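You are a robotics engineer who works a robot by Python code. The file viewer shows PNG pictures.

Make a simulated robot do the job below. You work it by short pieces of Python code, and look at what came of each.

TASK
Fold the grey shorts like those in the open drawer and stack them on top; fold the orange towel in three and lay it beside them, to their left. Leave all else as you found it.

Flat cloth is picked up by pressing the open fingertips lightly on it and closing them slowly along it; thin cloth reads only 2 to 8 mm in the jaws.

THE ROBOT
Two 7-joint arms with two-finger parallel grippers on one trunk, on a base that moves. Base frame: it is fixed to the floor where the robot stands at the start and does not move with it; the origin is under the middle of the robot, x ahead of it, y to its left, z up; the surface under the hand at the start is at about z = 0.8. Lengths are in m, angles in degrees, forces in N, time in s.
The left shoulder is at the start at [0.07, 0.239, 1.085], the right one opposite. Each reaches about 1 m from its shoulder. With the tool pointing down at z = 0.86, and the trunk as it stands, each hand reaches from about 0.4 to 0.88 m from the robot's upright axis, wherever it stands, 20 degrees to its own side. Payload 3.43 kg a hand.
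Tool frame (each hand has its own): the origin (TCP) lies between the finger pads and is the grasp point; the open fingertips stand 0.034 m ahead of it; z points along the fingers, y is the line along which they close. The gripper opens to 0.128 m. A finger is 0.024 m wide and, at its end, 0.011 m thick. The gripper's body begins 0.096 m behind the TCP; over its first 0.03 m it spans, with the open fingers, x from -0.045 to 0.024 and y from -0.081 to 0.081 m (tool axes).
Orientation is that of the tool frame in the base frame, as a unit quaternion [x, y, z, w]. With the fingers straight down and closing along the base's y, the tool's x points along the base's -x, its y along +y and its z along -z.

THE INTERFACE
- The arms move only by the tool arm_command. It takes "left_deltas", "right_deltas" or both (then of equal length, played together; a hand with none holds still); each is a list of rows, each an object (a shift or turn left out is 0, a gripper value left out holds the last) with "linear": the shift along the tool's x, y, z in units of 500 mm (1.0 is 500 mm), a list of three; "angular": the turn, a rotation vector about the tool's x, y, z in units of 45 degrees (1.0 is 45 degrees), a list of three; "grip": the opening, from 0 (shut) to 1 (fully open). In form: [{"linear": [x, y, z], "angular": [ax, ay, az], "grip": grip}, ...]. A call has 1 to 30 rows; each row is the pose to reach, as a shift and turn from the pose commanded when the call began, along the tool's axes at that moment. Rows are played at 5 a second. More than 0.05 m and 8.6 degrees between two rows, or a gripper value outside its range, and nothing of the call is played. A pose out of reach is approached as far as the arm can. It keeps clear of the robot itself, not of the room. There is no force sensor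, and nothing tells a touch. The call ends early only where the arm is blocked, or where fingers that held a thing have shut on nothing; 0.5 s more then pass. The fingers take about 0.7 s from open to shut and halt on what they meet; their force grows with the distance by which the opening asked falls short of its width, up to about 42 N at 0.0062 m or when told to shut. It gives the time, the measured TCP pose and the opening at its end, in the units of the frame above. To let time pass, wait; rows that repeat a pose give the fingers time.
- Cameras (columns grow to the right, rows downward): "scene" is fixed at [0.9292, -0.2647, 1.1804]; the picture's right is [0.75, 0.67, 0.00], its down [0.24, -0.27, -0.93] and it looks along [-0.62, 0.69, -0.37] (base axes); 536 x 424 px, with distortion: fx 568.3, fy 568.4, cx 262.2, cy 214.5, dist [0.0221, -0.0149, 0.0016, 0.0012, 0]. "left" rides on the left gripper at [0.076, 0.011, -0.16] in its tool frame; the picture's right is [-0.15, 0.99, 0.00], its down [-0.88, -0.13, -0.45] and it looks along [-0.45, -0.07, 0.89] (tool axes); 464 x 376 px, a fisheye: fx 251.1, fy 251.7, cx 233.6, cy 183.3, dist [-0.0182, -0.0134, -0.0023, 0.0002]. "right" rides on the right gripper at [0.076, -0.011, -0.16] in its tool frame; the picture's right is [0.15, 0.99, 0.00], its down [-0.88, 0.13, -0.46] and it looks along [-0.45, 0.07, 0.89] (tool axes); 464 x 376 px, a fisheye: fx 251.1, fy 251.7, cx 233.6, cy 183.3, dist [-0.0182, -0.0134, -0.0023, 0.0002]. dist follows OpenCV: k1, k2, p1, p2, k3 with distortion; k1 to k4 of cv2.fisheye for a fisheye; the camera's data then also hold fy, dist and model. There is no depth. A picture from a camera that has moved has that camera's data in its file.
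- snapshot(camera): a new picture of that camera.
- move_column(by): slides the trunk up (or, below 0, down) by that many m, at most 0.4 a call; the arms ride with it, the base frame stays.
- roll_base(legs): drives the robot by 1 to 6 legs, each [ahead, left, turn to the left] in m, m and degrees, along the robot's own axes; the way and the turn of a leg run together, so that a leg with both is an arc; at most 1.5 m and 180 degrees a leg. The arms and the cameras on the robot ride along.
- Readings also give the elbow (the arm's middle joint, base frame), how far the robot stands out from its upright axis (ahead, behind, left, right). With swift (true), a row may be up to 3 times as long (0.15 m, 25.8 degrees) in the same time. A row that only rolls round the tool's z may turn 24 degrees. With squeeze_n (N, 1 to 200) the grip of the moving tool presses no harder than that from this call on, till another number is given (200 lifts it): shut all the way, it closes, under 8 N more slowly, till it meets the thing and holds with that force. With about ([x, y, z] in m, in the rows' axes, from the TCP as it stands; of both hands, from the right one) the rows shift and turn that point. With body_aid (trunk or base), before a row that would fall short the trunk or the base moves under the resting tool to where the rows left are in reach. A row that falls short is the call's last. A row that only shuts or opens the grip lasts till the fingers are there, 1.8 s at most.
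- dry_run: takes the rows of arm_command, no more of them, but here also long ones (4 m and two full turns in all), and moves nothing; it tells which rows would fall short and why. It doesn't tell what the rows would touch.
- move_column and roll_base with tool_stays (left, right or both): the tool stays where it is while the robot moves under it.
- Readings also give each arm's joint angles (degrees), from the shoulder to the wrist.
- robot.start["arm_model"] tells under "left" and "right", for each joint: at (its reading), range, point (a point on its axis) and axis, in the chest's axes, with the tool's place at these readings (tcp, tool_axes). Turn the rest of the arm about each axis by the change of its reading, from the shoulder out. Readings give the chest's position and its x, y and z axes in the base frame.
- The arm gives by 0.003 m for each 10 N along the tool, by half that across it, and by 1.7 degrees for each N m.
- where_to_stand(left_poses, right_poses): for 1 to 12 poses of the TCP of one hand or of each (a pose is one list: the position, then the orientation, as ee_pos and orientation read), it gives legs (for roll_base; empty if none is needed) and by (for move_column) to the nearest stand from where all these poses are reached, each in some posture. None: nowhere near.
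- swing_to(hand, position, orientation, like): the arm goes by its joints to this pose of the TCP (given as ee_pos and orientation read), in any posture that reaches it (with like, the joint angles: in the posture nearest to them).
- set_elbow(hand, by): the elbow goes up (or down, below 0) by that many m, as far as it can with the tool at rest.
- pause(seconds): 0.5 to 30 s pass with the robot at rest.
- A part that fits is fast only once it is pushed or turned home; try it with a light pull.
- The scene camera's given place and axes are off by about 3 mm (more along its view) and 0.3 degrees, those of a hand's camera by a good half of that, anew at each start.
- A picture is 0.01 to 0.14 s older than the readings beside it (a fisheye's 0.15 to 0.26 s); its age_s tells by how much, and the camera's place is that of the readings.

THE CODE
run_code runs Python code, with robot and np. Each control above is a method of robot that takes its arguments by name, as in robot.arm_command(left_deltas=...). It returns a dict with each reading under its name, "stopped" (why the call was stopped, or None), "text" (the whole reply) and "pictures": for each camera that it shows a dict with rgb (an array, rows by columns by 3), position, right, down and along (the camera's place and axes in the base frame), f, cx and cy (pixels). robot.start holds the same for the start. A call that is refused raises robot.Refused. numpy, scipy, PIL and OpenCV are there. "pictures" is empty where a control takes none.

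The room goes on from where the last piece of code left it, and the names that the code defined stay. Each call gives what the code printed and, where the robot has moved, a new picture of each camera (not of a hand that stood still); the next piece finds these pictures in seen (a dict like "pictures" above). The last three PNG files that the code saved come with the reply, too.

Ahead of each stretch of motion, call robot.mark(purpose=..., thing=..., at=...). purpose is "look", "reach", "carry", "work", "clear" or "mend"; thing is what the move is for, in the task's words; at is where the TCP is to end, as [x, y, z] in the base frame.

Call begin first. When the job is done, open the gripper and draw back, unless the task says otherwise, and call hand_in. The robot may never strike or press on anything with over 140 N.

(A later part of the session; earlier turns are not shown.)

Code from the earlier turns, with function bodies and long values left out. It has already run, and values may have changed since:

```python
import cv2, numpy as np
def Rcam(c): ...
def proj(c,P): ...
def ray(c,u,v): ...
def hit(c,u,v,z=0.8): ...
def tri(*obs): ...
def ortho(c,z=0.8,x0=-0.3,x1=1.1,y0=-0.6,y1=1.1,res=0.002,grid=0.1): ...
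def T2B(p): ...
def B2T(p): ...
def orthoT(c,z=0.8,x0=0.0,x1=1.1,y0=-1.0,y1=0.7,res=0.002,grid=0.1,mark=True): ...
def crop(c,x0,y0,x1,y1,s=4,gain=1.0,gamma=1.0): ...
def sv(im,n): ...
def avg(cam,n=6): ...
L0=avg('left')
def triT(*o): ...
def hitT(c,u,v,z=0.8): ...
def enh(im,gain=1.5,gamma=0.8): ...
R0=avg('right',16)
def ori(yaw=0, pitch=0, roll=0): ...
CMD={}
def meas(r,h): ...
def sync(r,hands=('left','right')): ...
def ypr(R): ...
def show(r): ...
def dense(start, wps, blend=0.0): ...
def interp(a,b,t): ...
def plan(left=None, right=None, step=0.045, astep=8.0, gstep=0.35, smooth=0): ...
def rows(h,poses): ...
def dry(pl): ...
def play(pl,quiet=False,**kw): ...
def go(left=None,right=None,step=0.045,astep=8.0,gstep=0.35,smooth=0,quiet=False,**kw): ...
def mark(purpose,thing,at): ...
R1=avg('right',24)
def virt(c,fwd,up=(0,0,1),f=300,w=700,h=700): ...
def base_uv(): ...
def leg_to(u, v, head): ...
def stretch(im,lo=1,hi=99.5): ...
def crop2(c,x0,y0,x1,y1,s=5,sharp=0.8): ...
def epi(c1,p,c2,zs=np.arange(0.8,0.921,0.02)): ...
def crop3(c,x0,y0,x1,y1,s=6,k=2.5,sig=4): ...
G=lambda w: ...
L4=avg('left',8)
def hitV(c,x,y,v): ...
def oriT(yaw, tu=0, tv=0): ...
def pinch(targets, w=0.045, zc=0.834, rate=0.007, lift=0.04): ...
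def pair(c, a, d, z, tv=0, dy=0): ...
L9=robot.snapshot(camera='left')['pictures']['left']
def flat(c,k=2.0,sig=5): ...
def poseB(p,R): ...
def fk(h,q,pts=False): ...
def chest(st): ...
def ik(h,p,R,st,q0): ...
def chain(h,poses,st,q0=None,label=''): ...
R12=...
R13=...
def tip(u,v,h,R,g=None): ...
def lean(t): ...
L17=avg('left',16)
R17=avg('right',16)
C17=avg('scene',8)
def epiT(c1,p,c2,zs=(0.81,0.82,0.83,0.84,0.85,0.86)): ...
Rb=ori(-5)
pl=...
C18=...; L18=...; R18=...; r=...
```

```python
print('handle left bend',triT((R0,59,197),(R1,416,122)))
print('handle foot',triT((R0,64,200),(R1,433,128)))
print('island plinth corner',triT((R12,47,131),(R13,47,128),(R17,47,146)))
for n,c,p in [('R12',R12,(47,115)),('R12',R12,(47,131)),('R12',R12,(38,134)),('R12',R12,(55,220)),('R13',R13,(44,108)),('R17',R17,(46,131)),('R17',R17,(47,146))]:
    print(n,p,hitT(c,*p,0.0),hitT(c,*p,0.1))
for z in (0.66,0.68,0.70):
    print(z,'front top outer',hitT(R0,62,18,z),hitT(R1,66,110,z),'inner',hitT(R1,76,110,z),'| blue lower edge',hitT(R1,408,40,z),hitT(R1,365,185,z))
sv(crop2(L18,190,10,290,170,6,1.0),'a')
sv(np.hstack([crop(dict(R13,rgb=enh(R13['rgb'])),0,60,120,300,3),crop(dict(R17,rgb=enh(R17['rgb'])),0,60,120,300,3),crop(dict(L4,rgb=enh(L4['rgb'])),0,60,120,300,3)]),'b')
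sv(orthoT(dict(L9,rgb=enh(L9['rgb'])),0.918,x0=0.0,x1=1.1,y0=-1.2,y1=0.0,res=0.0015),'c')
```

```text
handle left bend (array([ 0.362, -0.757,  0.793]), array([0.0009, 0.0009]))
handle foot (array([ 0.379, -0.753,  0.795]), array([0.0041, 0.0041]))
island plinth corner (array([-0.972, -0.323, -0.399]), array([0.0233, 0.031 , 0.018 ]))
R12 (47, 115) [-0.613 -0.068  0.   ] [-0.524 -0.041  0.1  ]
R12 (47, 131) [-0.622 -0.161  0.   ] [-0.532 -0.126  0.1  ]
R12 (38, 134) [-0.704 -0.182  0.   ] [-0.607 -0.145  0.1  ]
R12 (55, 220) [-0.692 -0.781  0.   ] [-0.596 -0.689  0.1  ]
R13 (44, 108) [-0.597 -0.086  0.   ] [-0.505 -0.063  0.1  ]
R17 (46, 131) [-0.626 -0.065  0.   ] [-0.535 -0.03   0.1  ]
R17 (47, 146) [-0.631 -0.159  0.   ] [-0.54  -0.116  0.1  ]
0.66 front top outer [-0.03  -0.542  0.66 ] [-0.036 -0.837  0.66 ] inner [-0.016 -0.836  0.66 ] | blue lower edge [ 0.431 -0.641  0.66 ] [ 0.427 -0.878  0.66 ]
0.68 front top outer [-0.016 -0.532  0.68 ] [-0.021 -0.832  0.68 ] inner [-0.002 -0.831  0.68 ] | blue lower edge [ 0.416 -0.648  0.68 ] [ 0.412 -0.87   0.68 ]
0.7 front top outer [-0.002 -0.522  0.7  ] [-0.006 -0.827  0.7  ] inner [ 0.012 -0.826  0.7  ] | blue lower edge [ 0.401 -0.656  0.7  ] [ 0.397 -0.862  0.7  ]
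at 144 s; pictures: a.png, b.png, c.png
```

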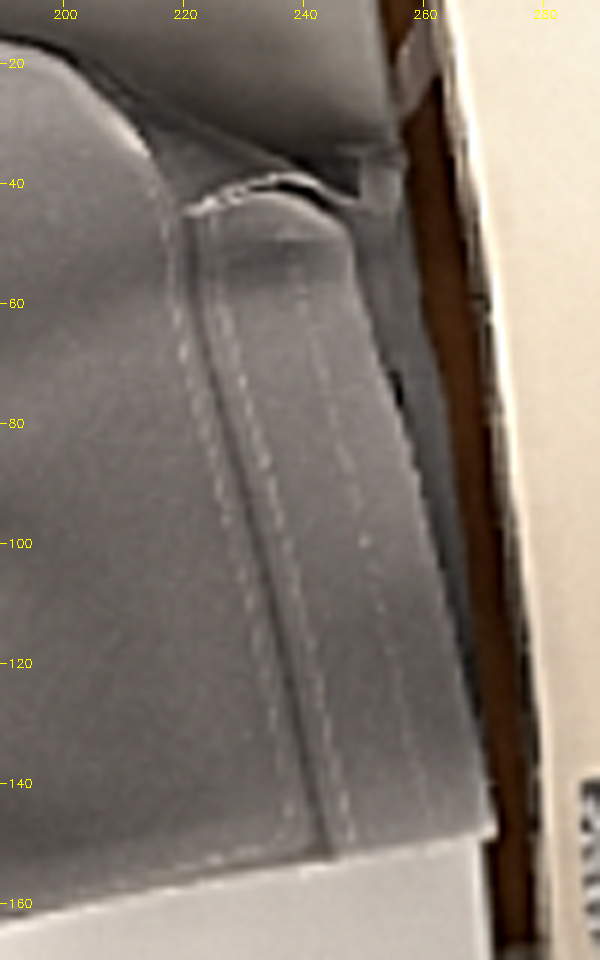

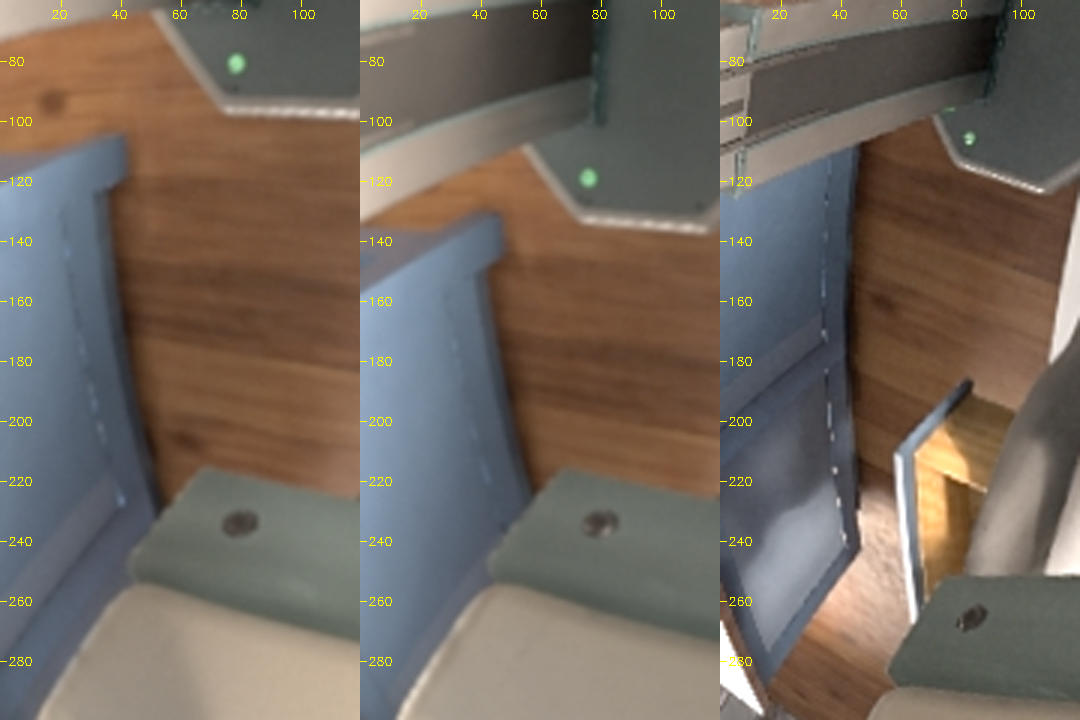

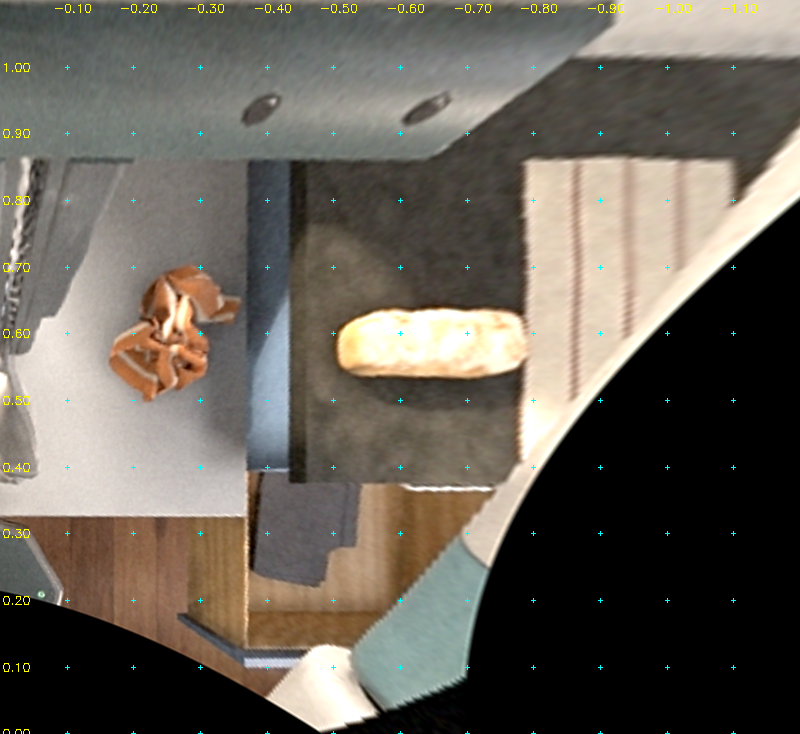

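```python
print('far corner',triT((L18,272,148),(R18,384,232)),'near top corner',triT((L18,247,47),(C18,236,148)),hitT(L18,256,35,0.812),hitT(L18,257,60,0.805),hitT(L18,272,148,0.82))
RLp=oriT(0,-7,-9); RRp=oriT(0,8,-7)
pl=plan(left=[tip(0.583,0.526,0.07,RLp,G(0.052)),tip(0.583,0.526,0.004,RLp),tip(0.583,0.51,0.004,oriT(0,-7,-14),0),tip(0.583,0.47,0.09,oriT(0,-7,-35)),tip(0.585,0.39,0.18,oriT(0,-7,-28)),tip(0.585,0.28,0.22,oriT(0,-7,-10))],
        right=[tip(0.458,0.524,0.07,RRp,G(0.052)),tip(0.458,0.524,0.004,RRp),tip(0.458,0.508,0.004,oriT(0,8,-12),0),tip(0.458,0.47,0.09,oriT(0,10,-18)),tip(0.46,0.39,0.18,oriT(0,10,-8)),tip(0.46,0.28,0.22,oriT(0,10,10))])
r=dry(pl)
```

```text
far corner (array([0.598, 0.547, 0.821]), array([0.0009, 0.0009])) near top corner (array([0.444, 0.529, 0.83 ]), array([0.0098, 0.0098])) [0.437 0.545 0.812] [0.472 0.542 0.805] [0.599 0.547 0.82 ]
21 rows: every row is in reach
at 144 s; pictures: scene
```

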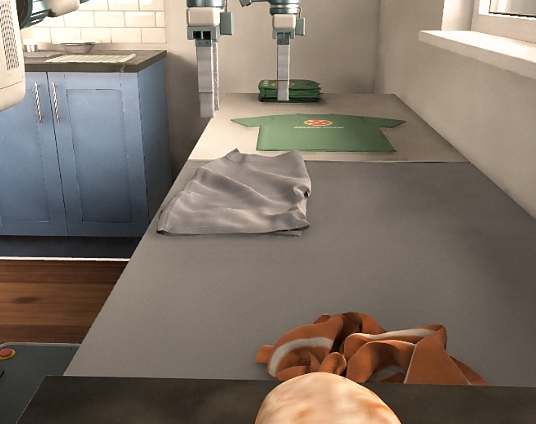

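```python
mark('reach','grey shorts',[0.587,0.53,0.838])
pl=plan(left=[tip(0.59,0.526,0.12,RLp,G(0.054)),tip(0.583,0.526,0.055,RLp)],right=[tip(0.43,0.42,0.14,oriT(0,8,-3),G(0.054)),tip(0.456,0.524,0.055,RRp)],step=0.035,smooth=1)
r=play(pl)
L19=avg('left',8); R19=avg('right',8); C19=avg('scene',4)
sv(crop2(L19,140,20,330,200,5),'a'); sv(crop2(R19,140,20,330,200,5),'b')
```

```text
t=147.7 stopped=None
 left: p=[0.5865 0.5314 0.8889] ypr=[ 0.  -7.  -8.8] gap=0.0541 elbow=[0.33 0.74 1.2 ] q=[97, 33, -111, 72, 112, -75, 35]
 right: p=[0.4518 0.5277 0.8879] ypr=[ 0.3  8.  -6.9] gap=0.0542 elbow=[0.34 0.23 1.2 ] q=[95, -21, -106, 64, -87, 82, -95]
 base uv=[-0.116  0.289] head=-0.1 chest z=1.1737
at 148 s; pictures: scene, right, left, a.png, b.png
```

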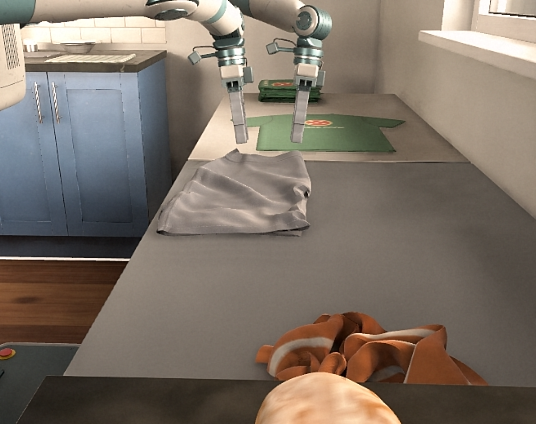

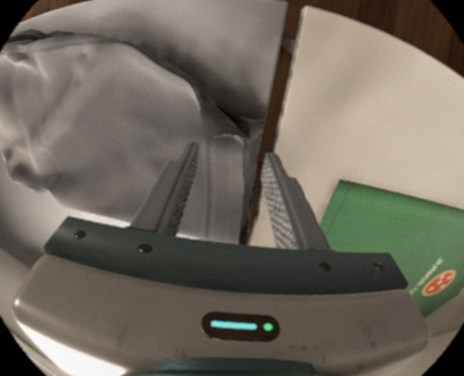

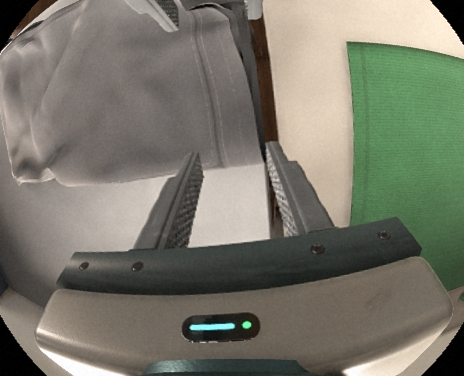

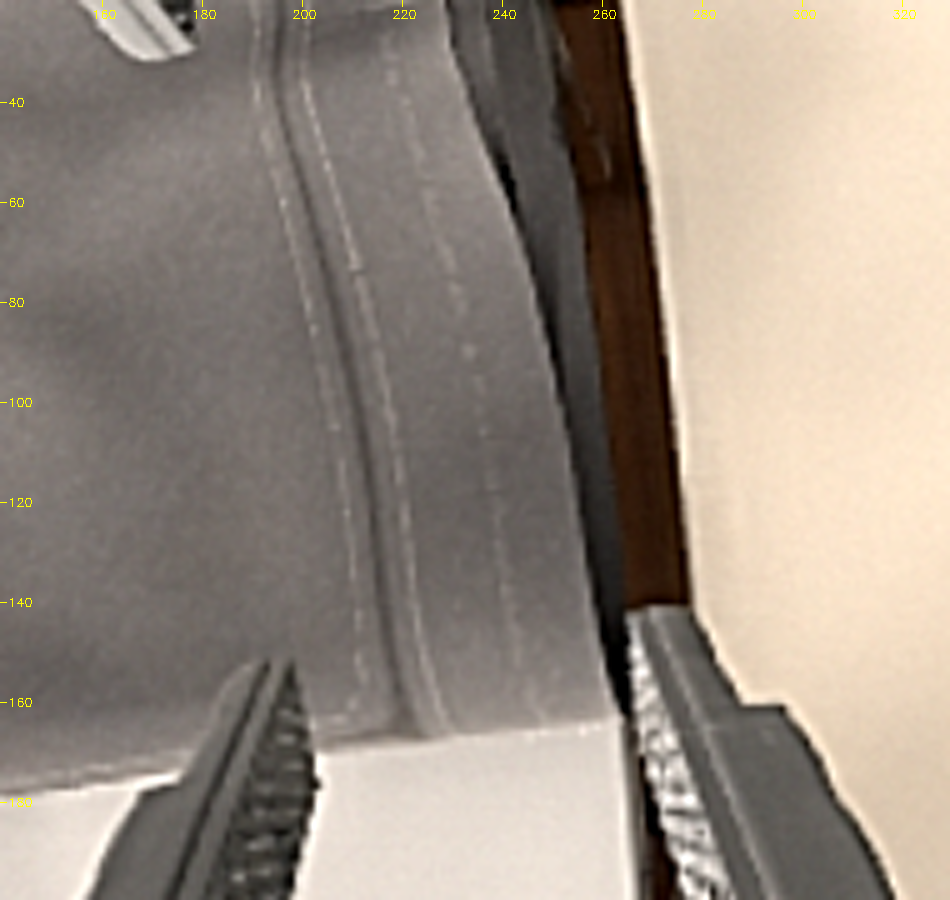

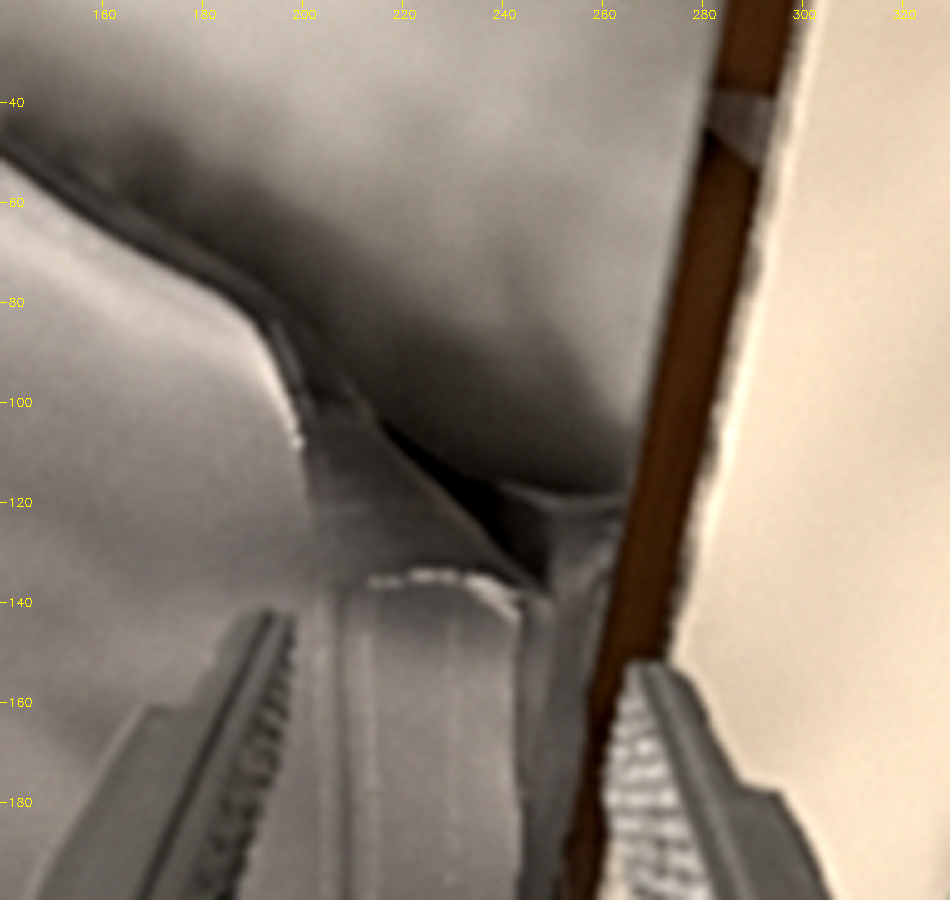

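```python
print('table edge',hitT(R19,262,135,0.8),hitT(R19,276,135,0.8),hitT(L19,264,170,0.8),hitT(L19,277,130,0.8))
print('cloth',hitT(R19,264,120,0.81),hitT(R19,244,165,0.815),hitT(R19,226,135,0.835),hitT(L19,263,163,0.82))
def scoop_rows(inner,Rf,w0,w1,n,h_out,s0,s1):
    # inner: (u,v) of the inner fingertip; Rf(s): orientation at lean s, the outer finger is the tool's +y one
    out=[]
    for k in range(n+1):
        t=k/n; w=w0+(w1-w0)*t; R=Rf(s0+(s1-s0)*t); y=R.apply([0,1,0]); x=R.apply([1,0,0])
        c=np.array([inner[0],inner[1],0.0])+y*w/2
        low=(w/2+0.011)*y[2]-0.012*abs(x[2])
        out.append(tip(c[0],c[1],h_out-low,R,G(w)))
    return out
sl=scoop_rows((0.583,0.496),lambda s:oriT(0,-5,s),0.057,0.018,6,0.0003,-7,-14)
sr=scoop_rows((0.457,0.494),lambda s:oriT(0,6,s),0.058,0.018,6,0.0003,-7,-14)
pl=plan(left=[(sl[0][0]+[0,0,0.022],sl[0][1],sl[0][2]),sl[0]],right=[(sr[0][0]+[0,0,0.022],sr[0][1],sr[0][2]),sr[0]],step=[0.03,0.011])
r=dry(plan(left=sl,right=sr))
if 'short' not in r['text']:
    r=play(pl); print({h:(meas(r,h)[0]-CMD[h][0]).round(4) for h in CMD})
```

```text
table edge [0.455 0.545 0.8  ] [0.452 0.559 0.8  ] [0.612 0.545 0.8  ] [0.571 0.562 0.8  ]
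cloth [0.435 0.544 0.81 ] [0.485 0.533 0.815] [0.447 0.513 0.835] [0.599 0.547 0.82 ]
8 rows: every row is in reach
t=148.8 stopped=None
 left: p=[0.5854 0.5278 0.8398] ypr=[ 0.2 -5.2 -7. ] gap=0.0571 elbow=[0.33 0.73 1.18] q=[93, 32, -112, 74, 108, -71, 37]
 right: p=[0.4543 0.5268 0.8402] ypr=[ 0.1  6.1 -7.2] gap=0.0582 elbow=[0.34 0.24 1.16] q=[90, -22, -109, 60, -88, 80, -97]
 base uv=[-0.116  0.289] head=-0.1 chest z=1.1737
{'left': array([-0.0003, -0.0006,  0.    ]), 'right': array([ 0.0004, -0.0001,  0.0002])}
at 149 s; pictures: scene, right, left
```

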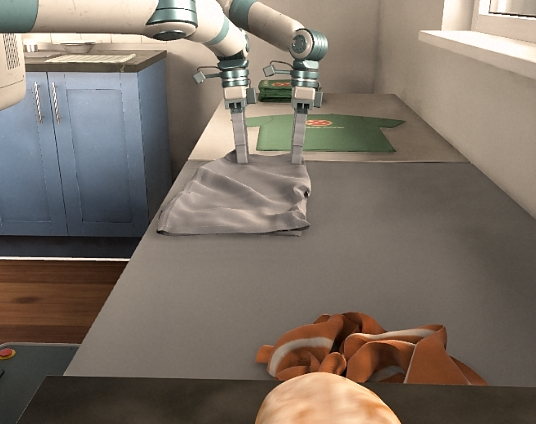

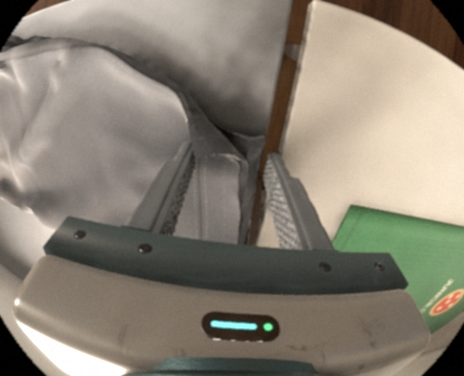

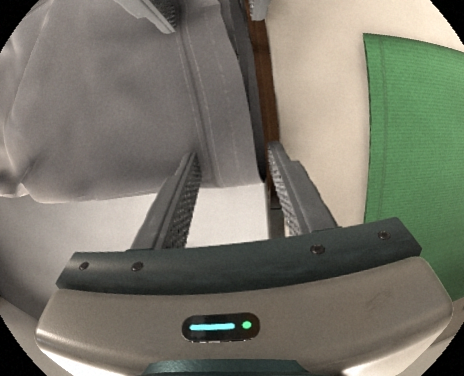

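```python
sl=scoop_rows((0.583,0.496),lambda s:oriT(0,-5,s),0.057,0.018,6,-0.0016,-6,-13)
sr=scoop_rows((0.456,0.494),lambda s:oriT(0,5,s),0.058,0.018,6,-0.0016,-6,-13)
r=go(left=[sl[0]],right=[sr[0]],quiet=True); print({h:(meas(r,h)[0]-CMD[h][0]).round(4) for h in CMD})
def closeout(S):
    r=go(**{h:S[h][1:]+[(S[h][-1][0]+[0,0,0.001],None,0.0),(None,),(None,)] for h in S},quiet=True)
    if r['stopped']:
        for h in S: CMD[h]=(CMD[h][0],CMD[h][1],G(r[h+'_finger_gap']))
        rest={h:[s for s in S[h][:-1] if s[2]<CMD[h][2]]+[S[h][-1][:2]+(min(S[h][-1][2],CMD[h][2]),),(S[h][-1][0]+[0,0,0.001],None,0.0),(None,),(None,)] for h in S}
        r=go(**rest,quiet=True)
    return r
r=closeout({'left':sl,'right':sr}); show(r)
if not r['stopped']:
    mark('work','grey shorts',[0.585,0.06,0.86])
    r=go(left=[tip(0.583,0.492,0.055,oriT(0,-5,-26))],right=[tip(0.457,0.49,0.055,oriT(0,6,-18))],step=0.02)
    L20=avg('left',6); R20=avg('right',6); C20=avg('scene',4)
    sv(crop2(L20,140,0,330,200,5),'a'); sv(crop2(R20,140,20,330,200,5),'b'); sv(crop2(C20,170,110,330,210,6),'c')
```

```text
{'left': array([-0.0007, -0.0001,  0.0017]), 'right': array([ 0.0004, -0.0004,  0.0002])}
t=151.2 stopped=None
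 left: p=[0.5853 0.5114 0.8424] ypr=[ -0.1  -5.2 -13.2] gap=0.0078 elbow=[0.33 0.74 1.17] q=[92, 33, -111, 73, 112, -68, 34]
 right: p=[0.4535 0.5098 0.8393] ypr=[  0.2   5.2 -13. ] gap=0.0086 elbow=[0.34 0.25 1.15] q=[88, -23, -106, 57, -91, 88, -99]
 base uv=[-0.116  0.289] head=-0.1 chest z=1.1701
t=152.5 stopped=None
 left: p=[0.5857 0.5065 0.8861] ypr=[ -0.   -5.  -25.6] gap=0.007 elbow=[0.31 0.77 1.17] q=[91, 38, -104, 74, 120, -68, 28]
 right: p=[0.4543 0.4998 0.887 ] ypr=[ -0.1   6.  -17.8] gap=0.0086 elbow=[0.33 0.25 1.15] q=[86, -23, -96, 57, -100, 101, -100]
 base uv=[-0.116  0.289] head=-0.1 chest z=1.1753
at 153 s; pictures: scene, right, left, a.png, b.png, c.png
```

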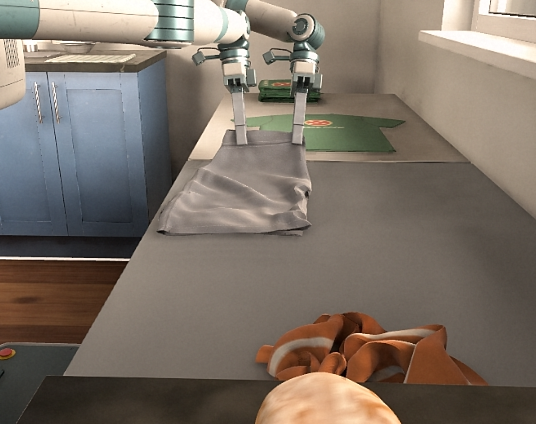

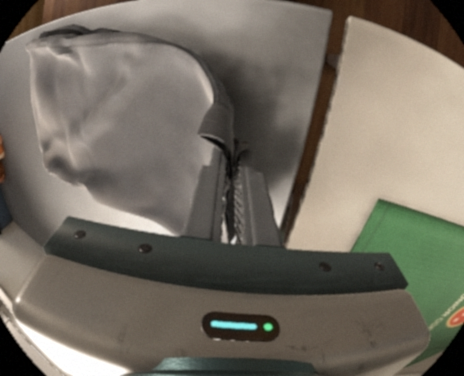

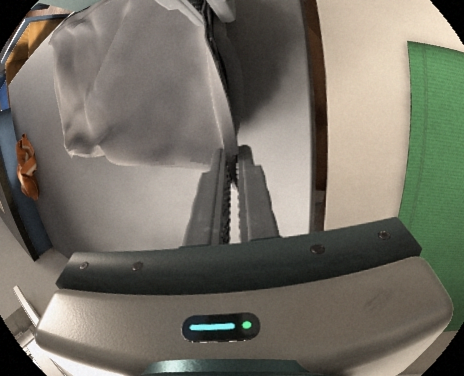

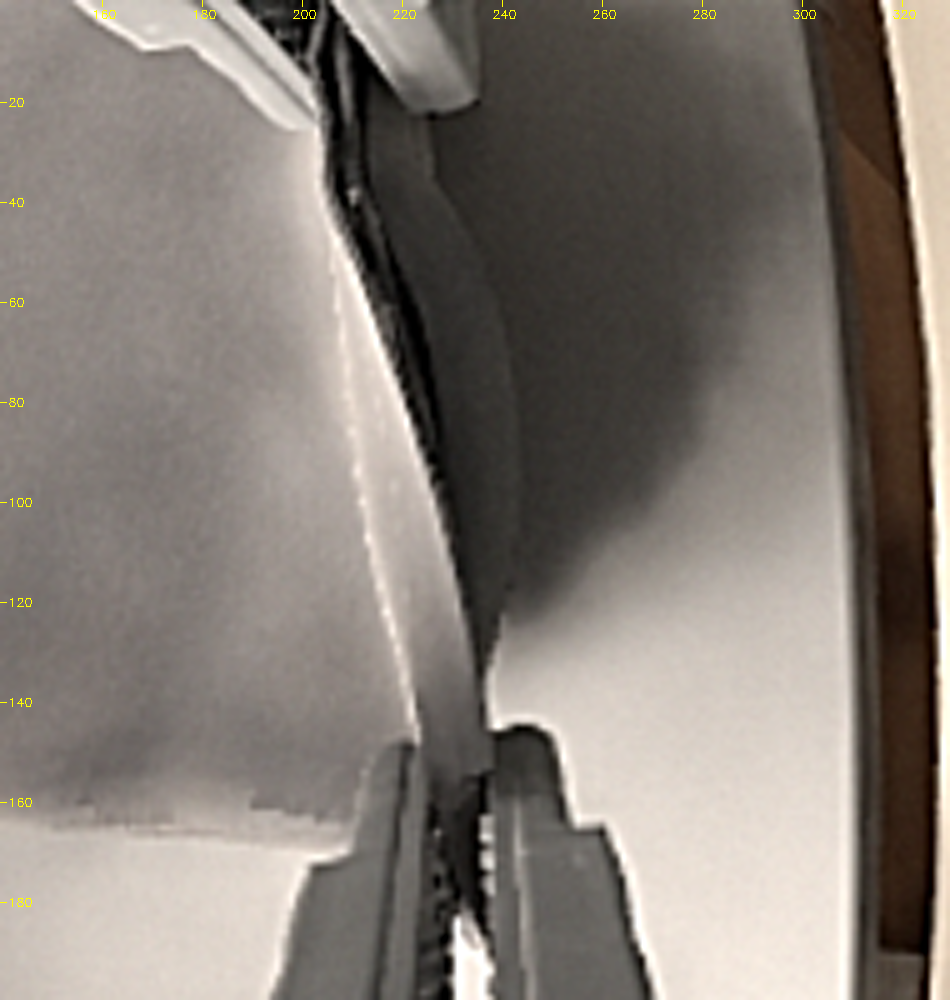

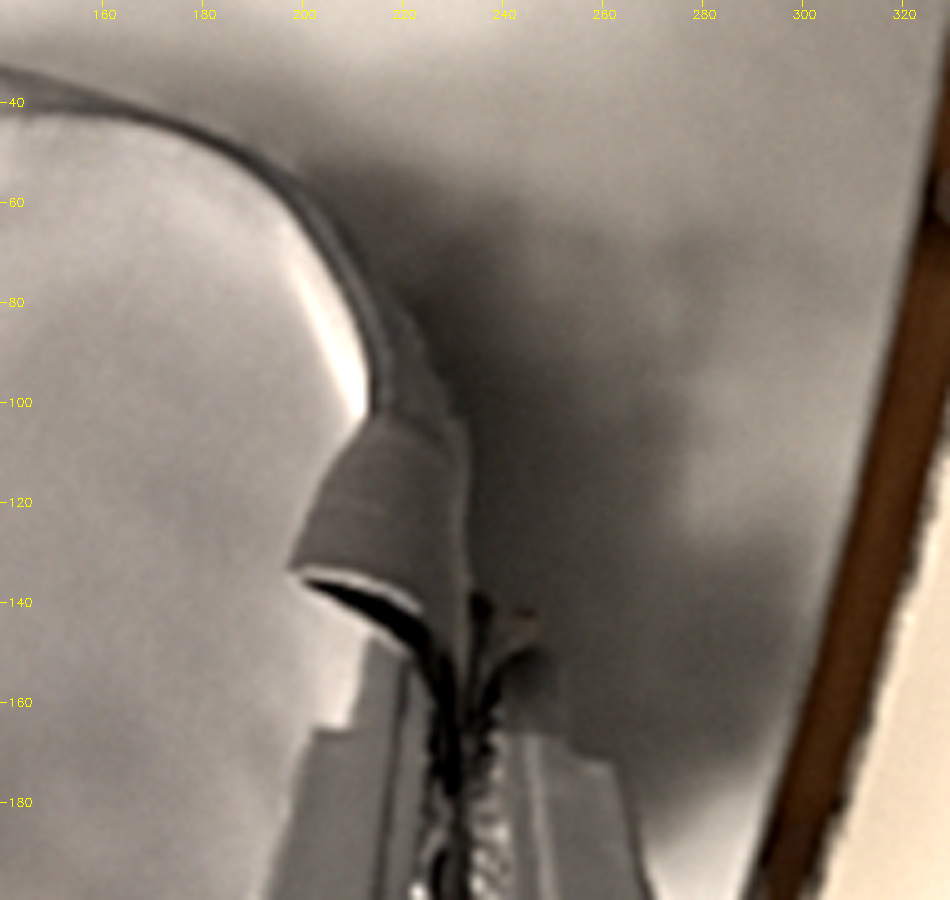

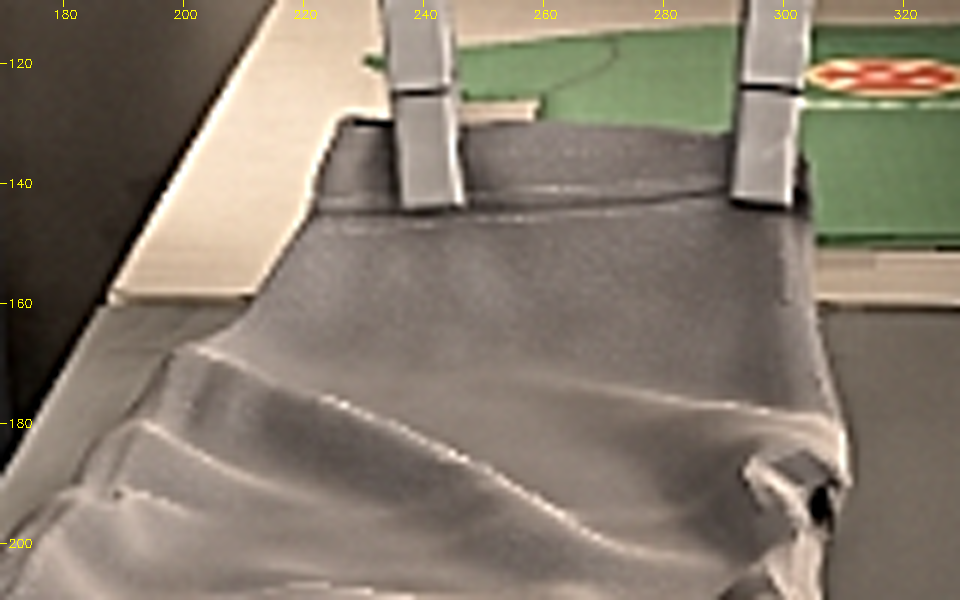

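```python
pl=plan(left=[tip(0.583,0.455,0.12,oriT(0,-5,-32)),tip(0.584,0.385,0.195,oriT(0,-6,-26)),tip(0.585,0.29,0.238,oriT(0,-6,-10))],
        right=[tip(0.456,0.455,0.12,oriT(0,7,-18)),tip(0.456,0.385,0.195,oriT(0,8,-10)),tip(0.456,0.29,0.238,oriT(0,8,6))],step=0.03,smooth=1)
r=dry(pl)
if 'short' not in r['text']:
    r=play(pl)
    (u0,v0),h0=base_uv()
    r=robot.roll_base(legs=[leg_to(u0+0.02,v0-0.28,h0)],tool_stays='both'); sync(r); show(r)
    sv(crop2(avg('scene',3),140,20,360,250,4),'a')
```

```text
11 rows: every row is in reach
t=155.3 stopped=None
 left: p=[0.5876 0.294  1.0719] ypr=[  0.2  -6.2 -10.4] gap=0.007 elbow=[0.36 0.57 1.3 ] q=[108, 10, -104, 62, 122, -86, 50]
 right: p=[0.4523 0.2851 1.0719] ypr=[-0.3  7.8  6.1] gap=0.0084 elbow=[ 0.36 -0.07  1.25] q=[101, 20, -83, 105, -85, 91, -95]
 base uv=[-0.116  0.289] head=-0.1 chest z=1.1722
t=162.2 stopped=None
 left: p=[0.5876 0.2965 1.0716] ypr=[  0.2  -6.2 -10.4] gap=0.007 elbow=[0.31 0.49 1.29] q=[111, 39, -107, 74, 118, -90, 34]
 right: p=[0.4519 0.2874 1.0711] ypr=[-0.2  7.7  5.8] gap=0.0084 elbow=[ 0.36 -0.07  1.26] q=[103, -18, -84, 68, -87, 90, -94]
 base uv=[-0.099  0.012] head=0.0 chest z=1.1727
at 162 s; pictures: scene, right, left, a.png
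```

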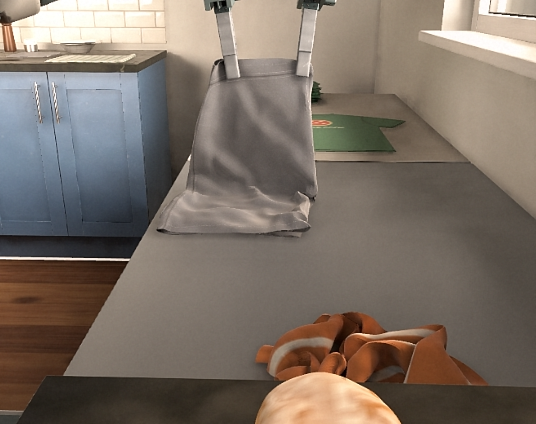

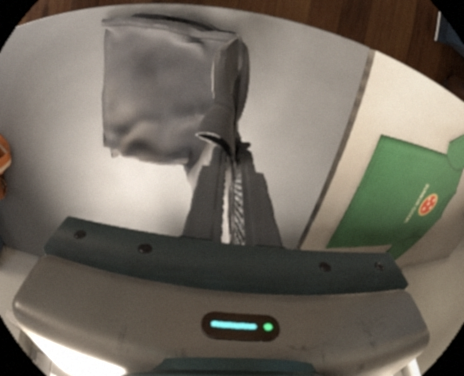

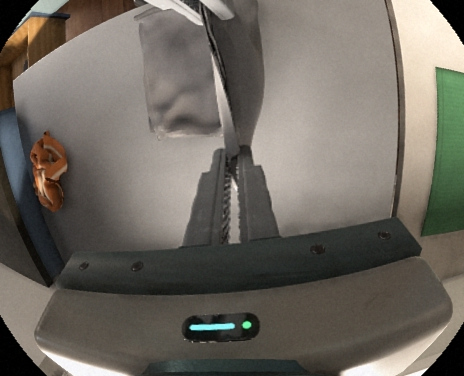

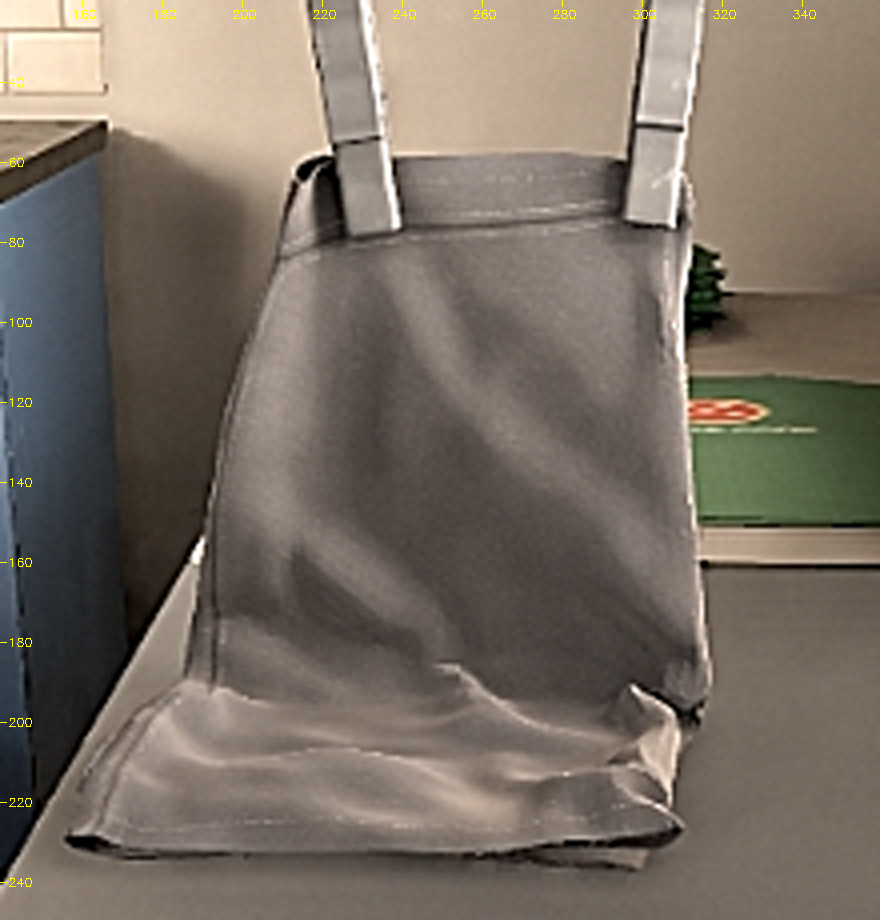

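```python
mark('work','grey shorts',[0.585,0.04,0.855])
for lf in (40,32,25):
    pl=plan(left=[tip(0.585,0.20,0.218,oriT(0,-6,5)),tip(0.584,0.125,0.155,oriT(0,-6,lf*0.5)),tip(0.583,0.078,0.08,oriT(0,-6,lf*0.85)),tip(0.583,0.062,0.028,oriT(0,-6,lf))],
        right=[tip(0.456,0.20,0.218,oriT(0,8,20)),tip(0.456,0.125,0.155,oriT(0,8,33)),tip(0.455,0.078,0.08,oriT(0,8,42)),tip(0.455,0.062,0.028,oriT(0,8,46))],step=0.028,smooth=1)
    r=dry(pl)
    if 'short' not in r['text']: break
if 'short' not in r['text']:
    r=play(pl)
    L21=avg('left',6); R21=avg('right',6); C21=avg('scene',4)
    sv(crop2(C21,130,130,350,270,4),'a')
```

```text
15 rows: every row is in reach
t=166.5 stopped=None
 left: p=[0.5856 0.0399 0.853 ] ypr=[-0.1 -5.7 40.2] gap=0.0068 elbow=[0.38 0.12 1.16] q=[90, -14, -125, 44, 97, -102, 53]
 right: p=[0.4522 0.0353 0.8515] ypr=[-0.4  7.8 46.1] gap=0.0082 elbow=[ 0.31 -0.45  1.02] q=[65, 35, -82, 112, -104, 45, -111]
 base uv=[-0.099  0.012] head=0.0 chest z=1.1734
at 166 s; pictures: scene, right, left, a.png
```

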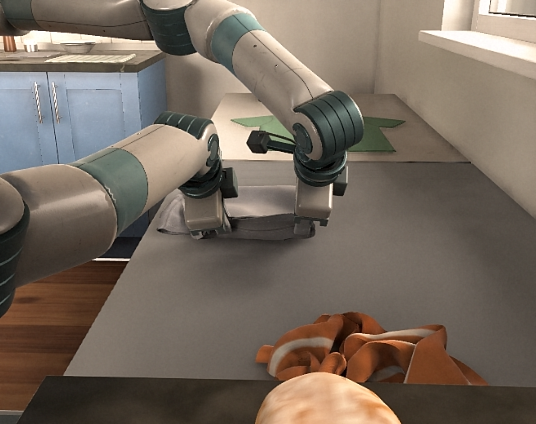

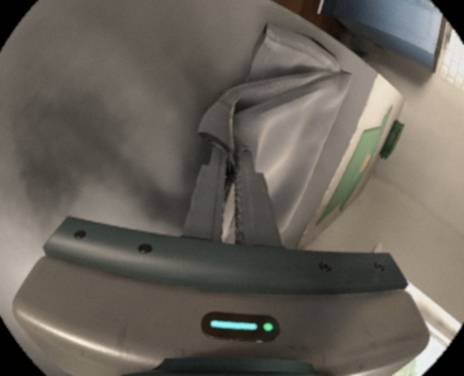

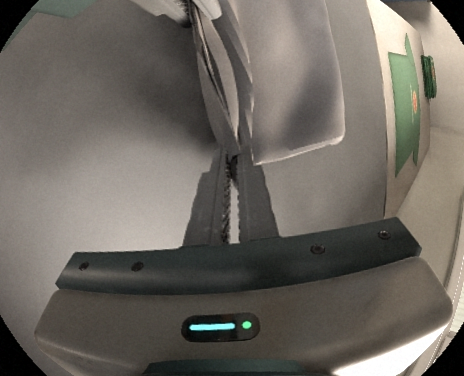

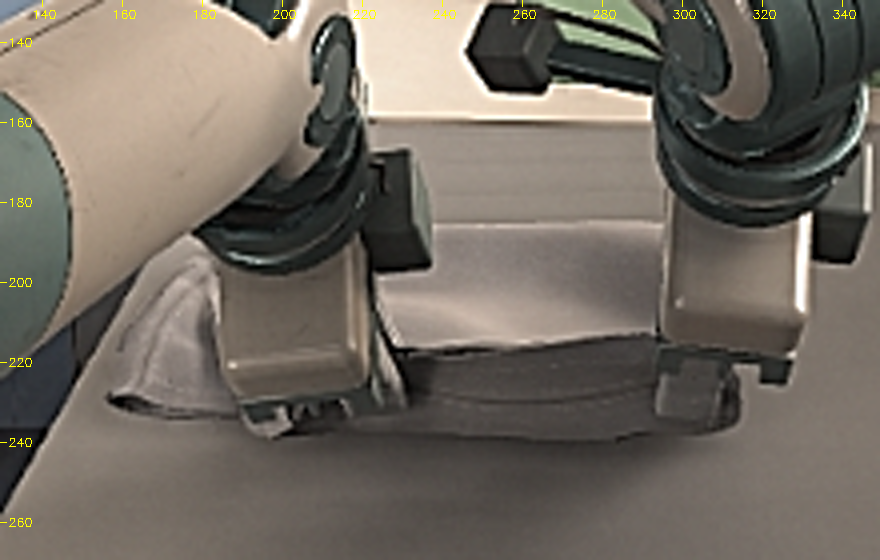

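```python
mark('clear','grey shorts',[0.58,0.24,1.03])
pl=plan(left=[tip(0.583,0.060,0.026,oriT(0,-6,40),G(0.03)),tip(0.583,0.025,0.058,oriT(0,-6,38),G(0.035)),tip(0.583,0.04,0.12,oriT(0,-6,18),G(0.06)),([0.585,0.24,1.04],oriT(0,-6,-6),G(0.09))],
        right=[tip(0.455,0.060,0.026,oriT(0,8,46),G(0.03)),tip(0.455,0.022,0.055,oriT(0,8,40),G(0.035)),tip(0.452,0.035,0.12,oriT(0,8,22),G(0.06)),([0.44,0.20,1.04],oriT(0,8,4),G(0.09))],step=[0.02,0.02,0.035,0.04],gstep=[G(0.008),.3,.3,.3])
r=dry(pl)
if 'short' not in r['text']:
    r=play(pl)
    L22=avg('left',12); R22=avg('right',12); C22=avg('scene',6)
    sv(crop2(C22,140,165,340,270,5),'a')
    sv(orthoT(flat(L22,1.0),0.82,x0=0.28,x1=0.7,y0=-0.08,y1=0.38,res=0.0006,grid=0.05),'b')
    sv(orthoT(flat(R22,1.0),0.82,x0=0.28,x1=0.7,y0=-0.08,y1=0.38,res=0.0006,grid=0.05),'c')
```

```text
16 rows: every row is in reach
t=176.0 stopped=None
 left: p=[0.5842 0.2414 1.0399] ypr=[ 0.1 -5.9 -5.8] gap=0.0902 elbow=[0.33 0.47 1.27] q=[107, 35, -103, 78, 112, -90, 43]
 right: p=[0.4396 0.2016 1.0399] ypr=[-0.1  8.1  3.9] gap=0.0904 elbow=[ 0.39 -0.15  1.25] q=[100, -6, -86, 87, -89, 90, -87]
 base uv=[-0.099  0.012] head=0.0 chest z=1.1721
at 176 s; pictures: scene, right, left, a.png, b.png, c.png
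```

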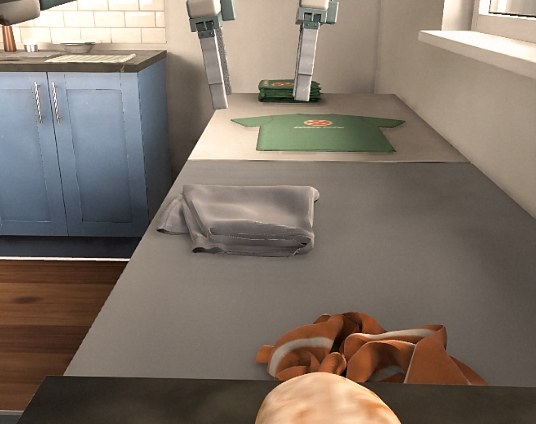

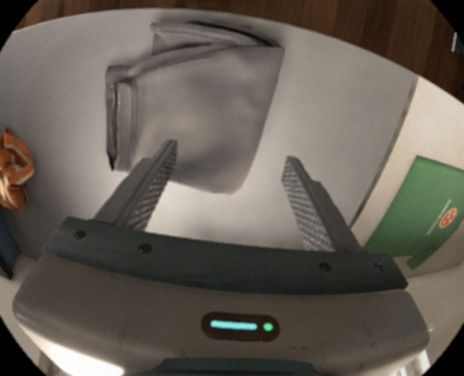

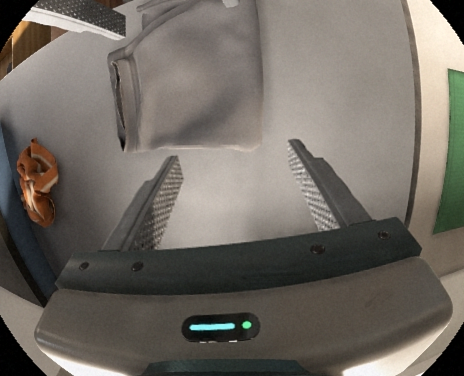

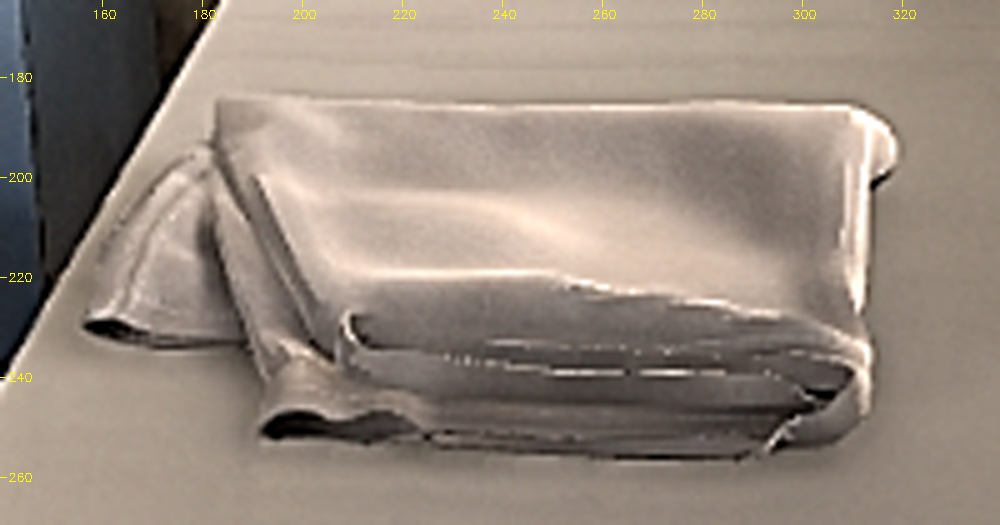

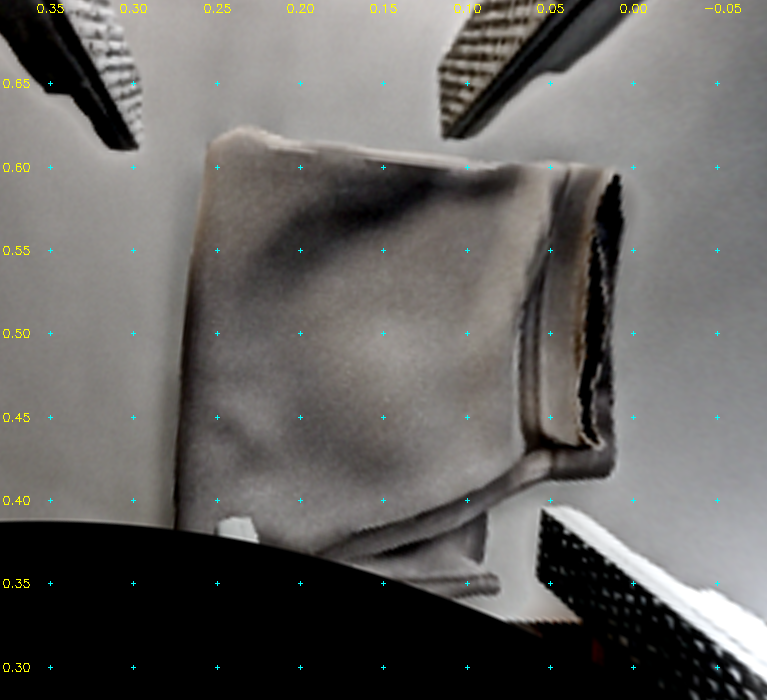

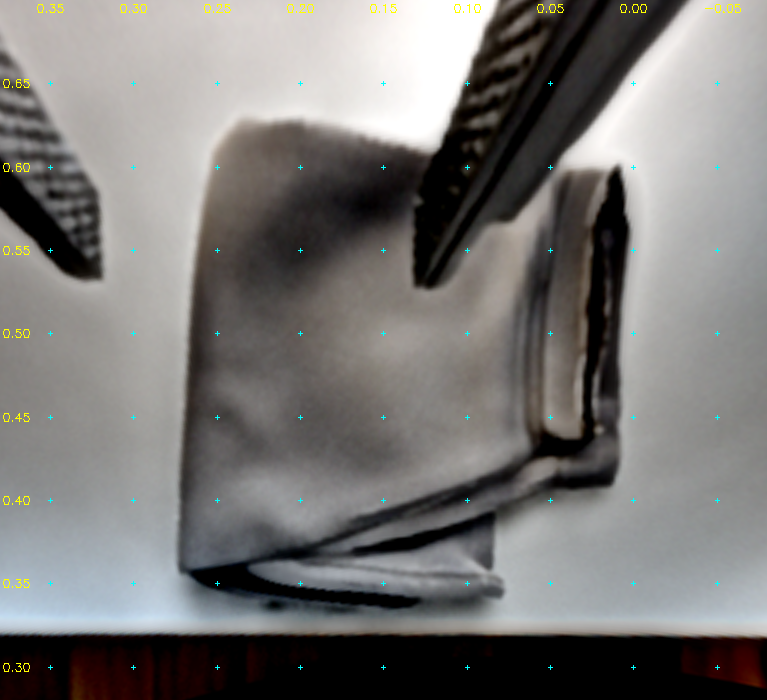

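```python
print('blue corner',triT((R0,8,249),(L0,1,279)), triT((R0,29,222),(L0,11,262)))
for z in (0,0.1,0.3,0.5): print(z,[hitT(R0,*p,z)[:2].tolist() for p in [(0,184),(29,222),(8,249)]])
sv(np.hstack([orthoT(dict(L4,rgb=enh(L4['rgb'])),0.0,x0=-1.0,x1=0.6,y0=-2.0,y1=0.2,res=0.004,grid=0.2),orthoT(dict(L17,rgb=enh(L17['rgb'])),0.0,x0=-1.0,x1=0.6,y0=-2.0,y1=0.2,res=0.004,grid=0.2)]),'a')
sv(np.hstack([crop(dict(L20,rgb=enh(L20['rgb'])),0,0,120,200,4),crop(dict(L4,rgb=enh(L4['rgb'])),0,150,120,350,4)]),'b')
print('fold top',triT((R22,284,46),(C22,183,184)),triT((L22,262,143),(C22,316,188)))
```

```text
blue corner (array([ 0.339, -0.774,  0.952]), array([0.0442, 0.0442])) (array([ 0.329, -0.811,  0.842]), array([0.0405, 0.0405]))
0 [[-0.111, -2.266], [0.323, -2.235], [0.326, -3.04]]
0.1 [[-0.072, -2.102], [0.326, -2.074], [0.329, -2.813]]
0.3 [[0.005, -1.774], [0.333, -1.751], [0.335, -2.358]]
0.5 [[0.083, -1.446], [0.339, -1.428], [0.341, -1.904]]
fold top (array([0.352, 0.27 , 0.824]), array([0.0025, 0.0025])) (array([0.612, 0.257, 0.823]), array([0.0001, 0.0001]))
at 176 s; pictures: a.png, b.png
```

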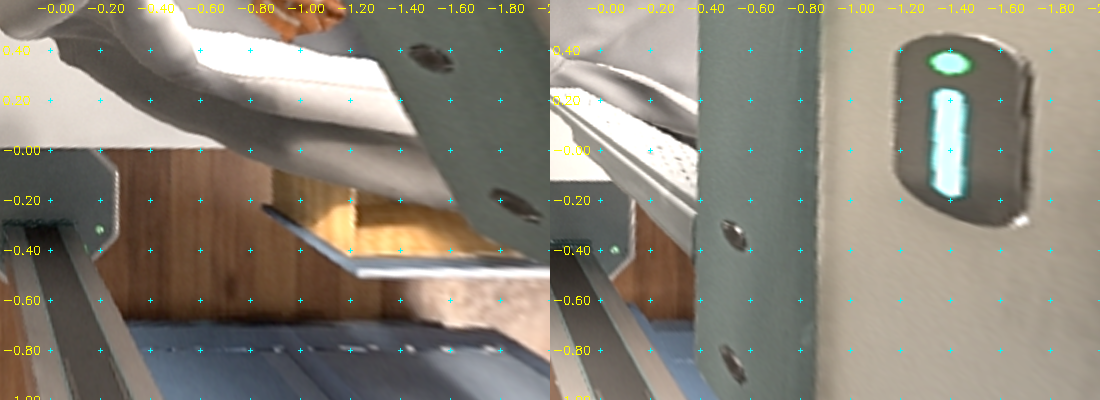

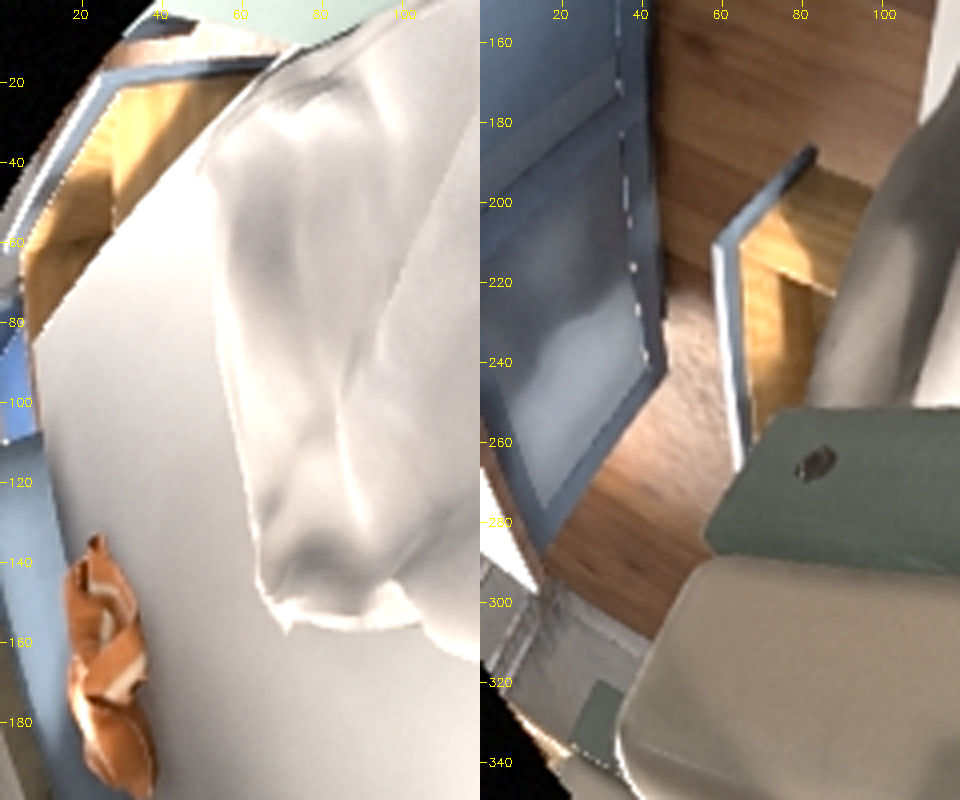

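```python
sl=scoop_rows((0.564,0.204),lambda s:oriT(0,-4,s),0.068,0.028,6,0.0,-12,-22)
sr=scoop_rows((0.435,0.213),lambda s:oriT(0,7,s),0.068,0.028,6,0.0,-12,-20)
up=lambda s,d:(s[0]+[0,0,d],s[1],s[2])
pl=plan(left=[up(sl[0],0.05),sl[0]],right=[up(sr[0],0.05),sr[0]],step=[0.04,0.0125])
r=dry(plan(left=[up(sl[0],0.05)]+sl,right=[up(sr[0],0.05)]+sr))
if 'short' not in r['text']:
    mark('reach','grey shorts',sl[0][0])
    r=play(pl); print({h:(meas(r,h)[0]-CMD[h][0]).round(4) for h in CMD})
```

```text
12 rows: right hand would fall short: row 10, 11, 12 (row 10: joint 2 at its end (1 is at the shoulder); short by 0.005 m and 4.0 degrees; no clear posture reaches the last pose from here; it does with the base 0.071 m ahead and 0.071 to the left; it does with the tool turned by [2.0, 15.0, -2.0] degrees about the base axes; with body_aid the robot looks for a place from which the rows are in reach)
at 176 s; pictures: scene
```

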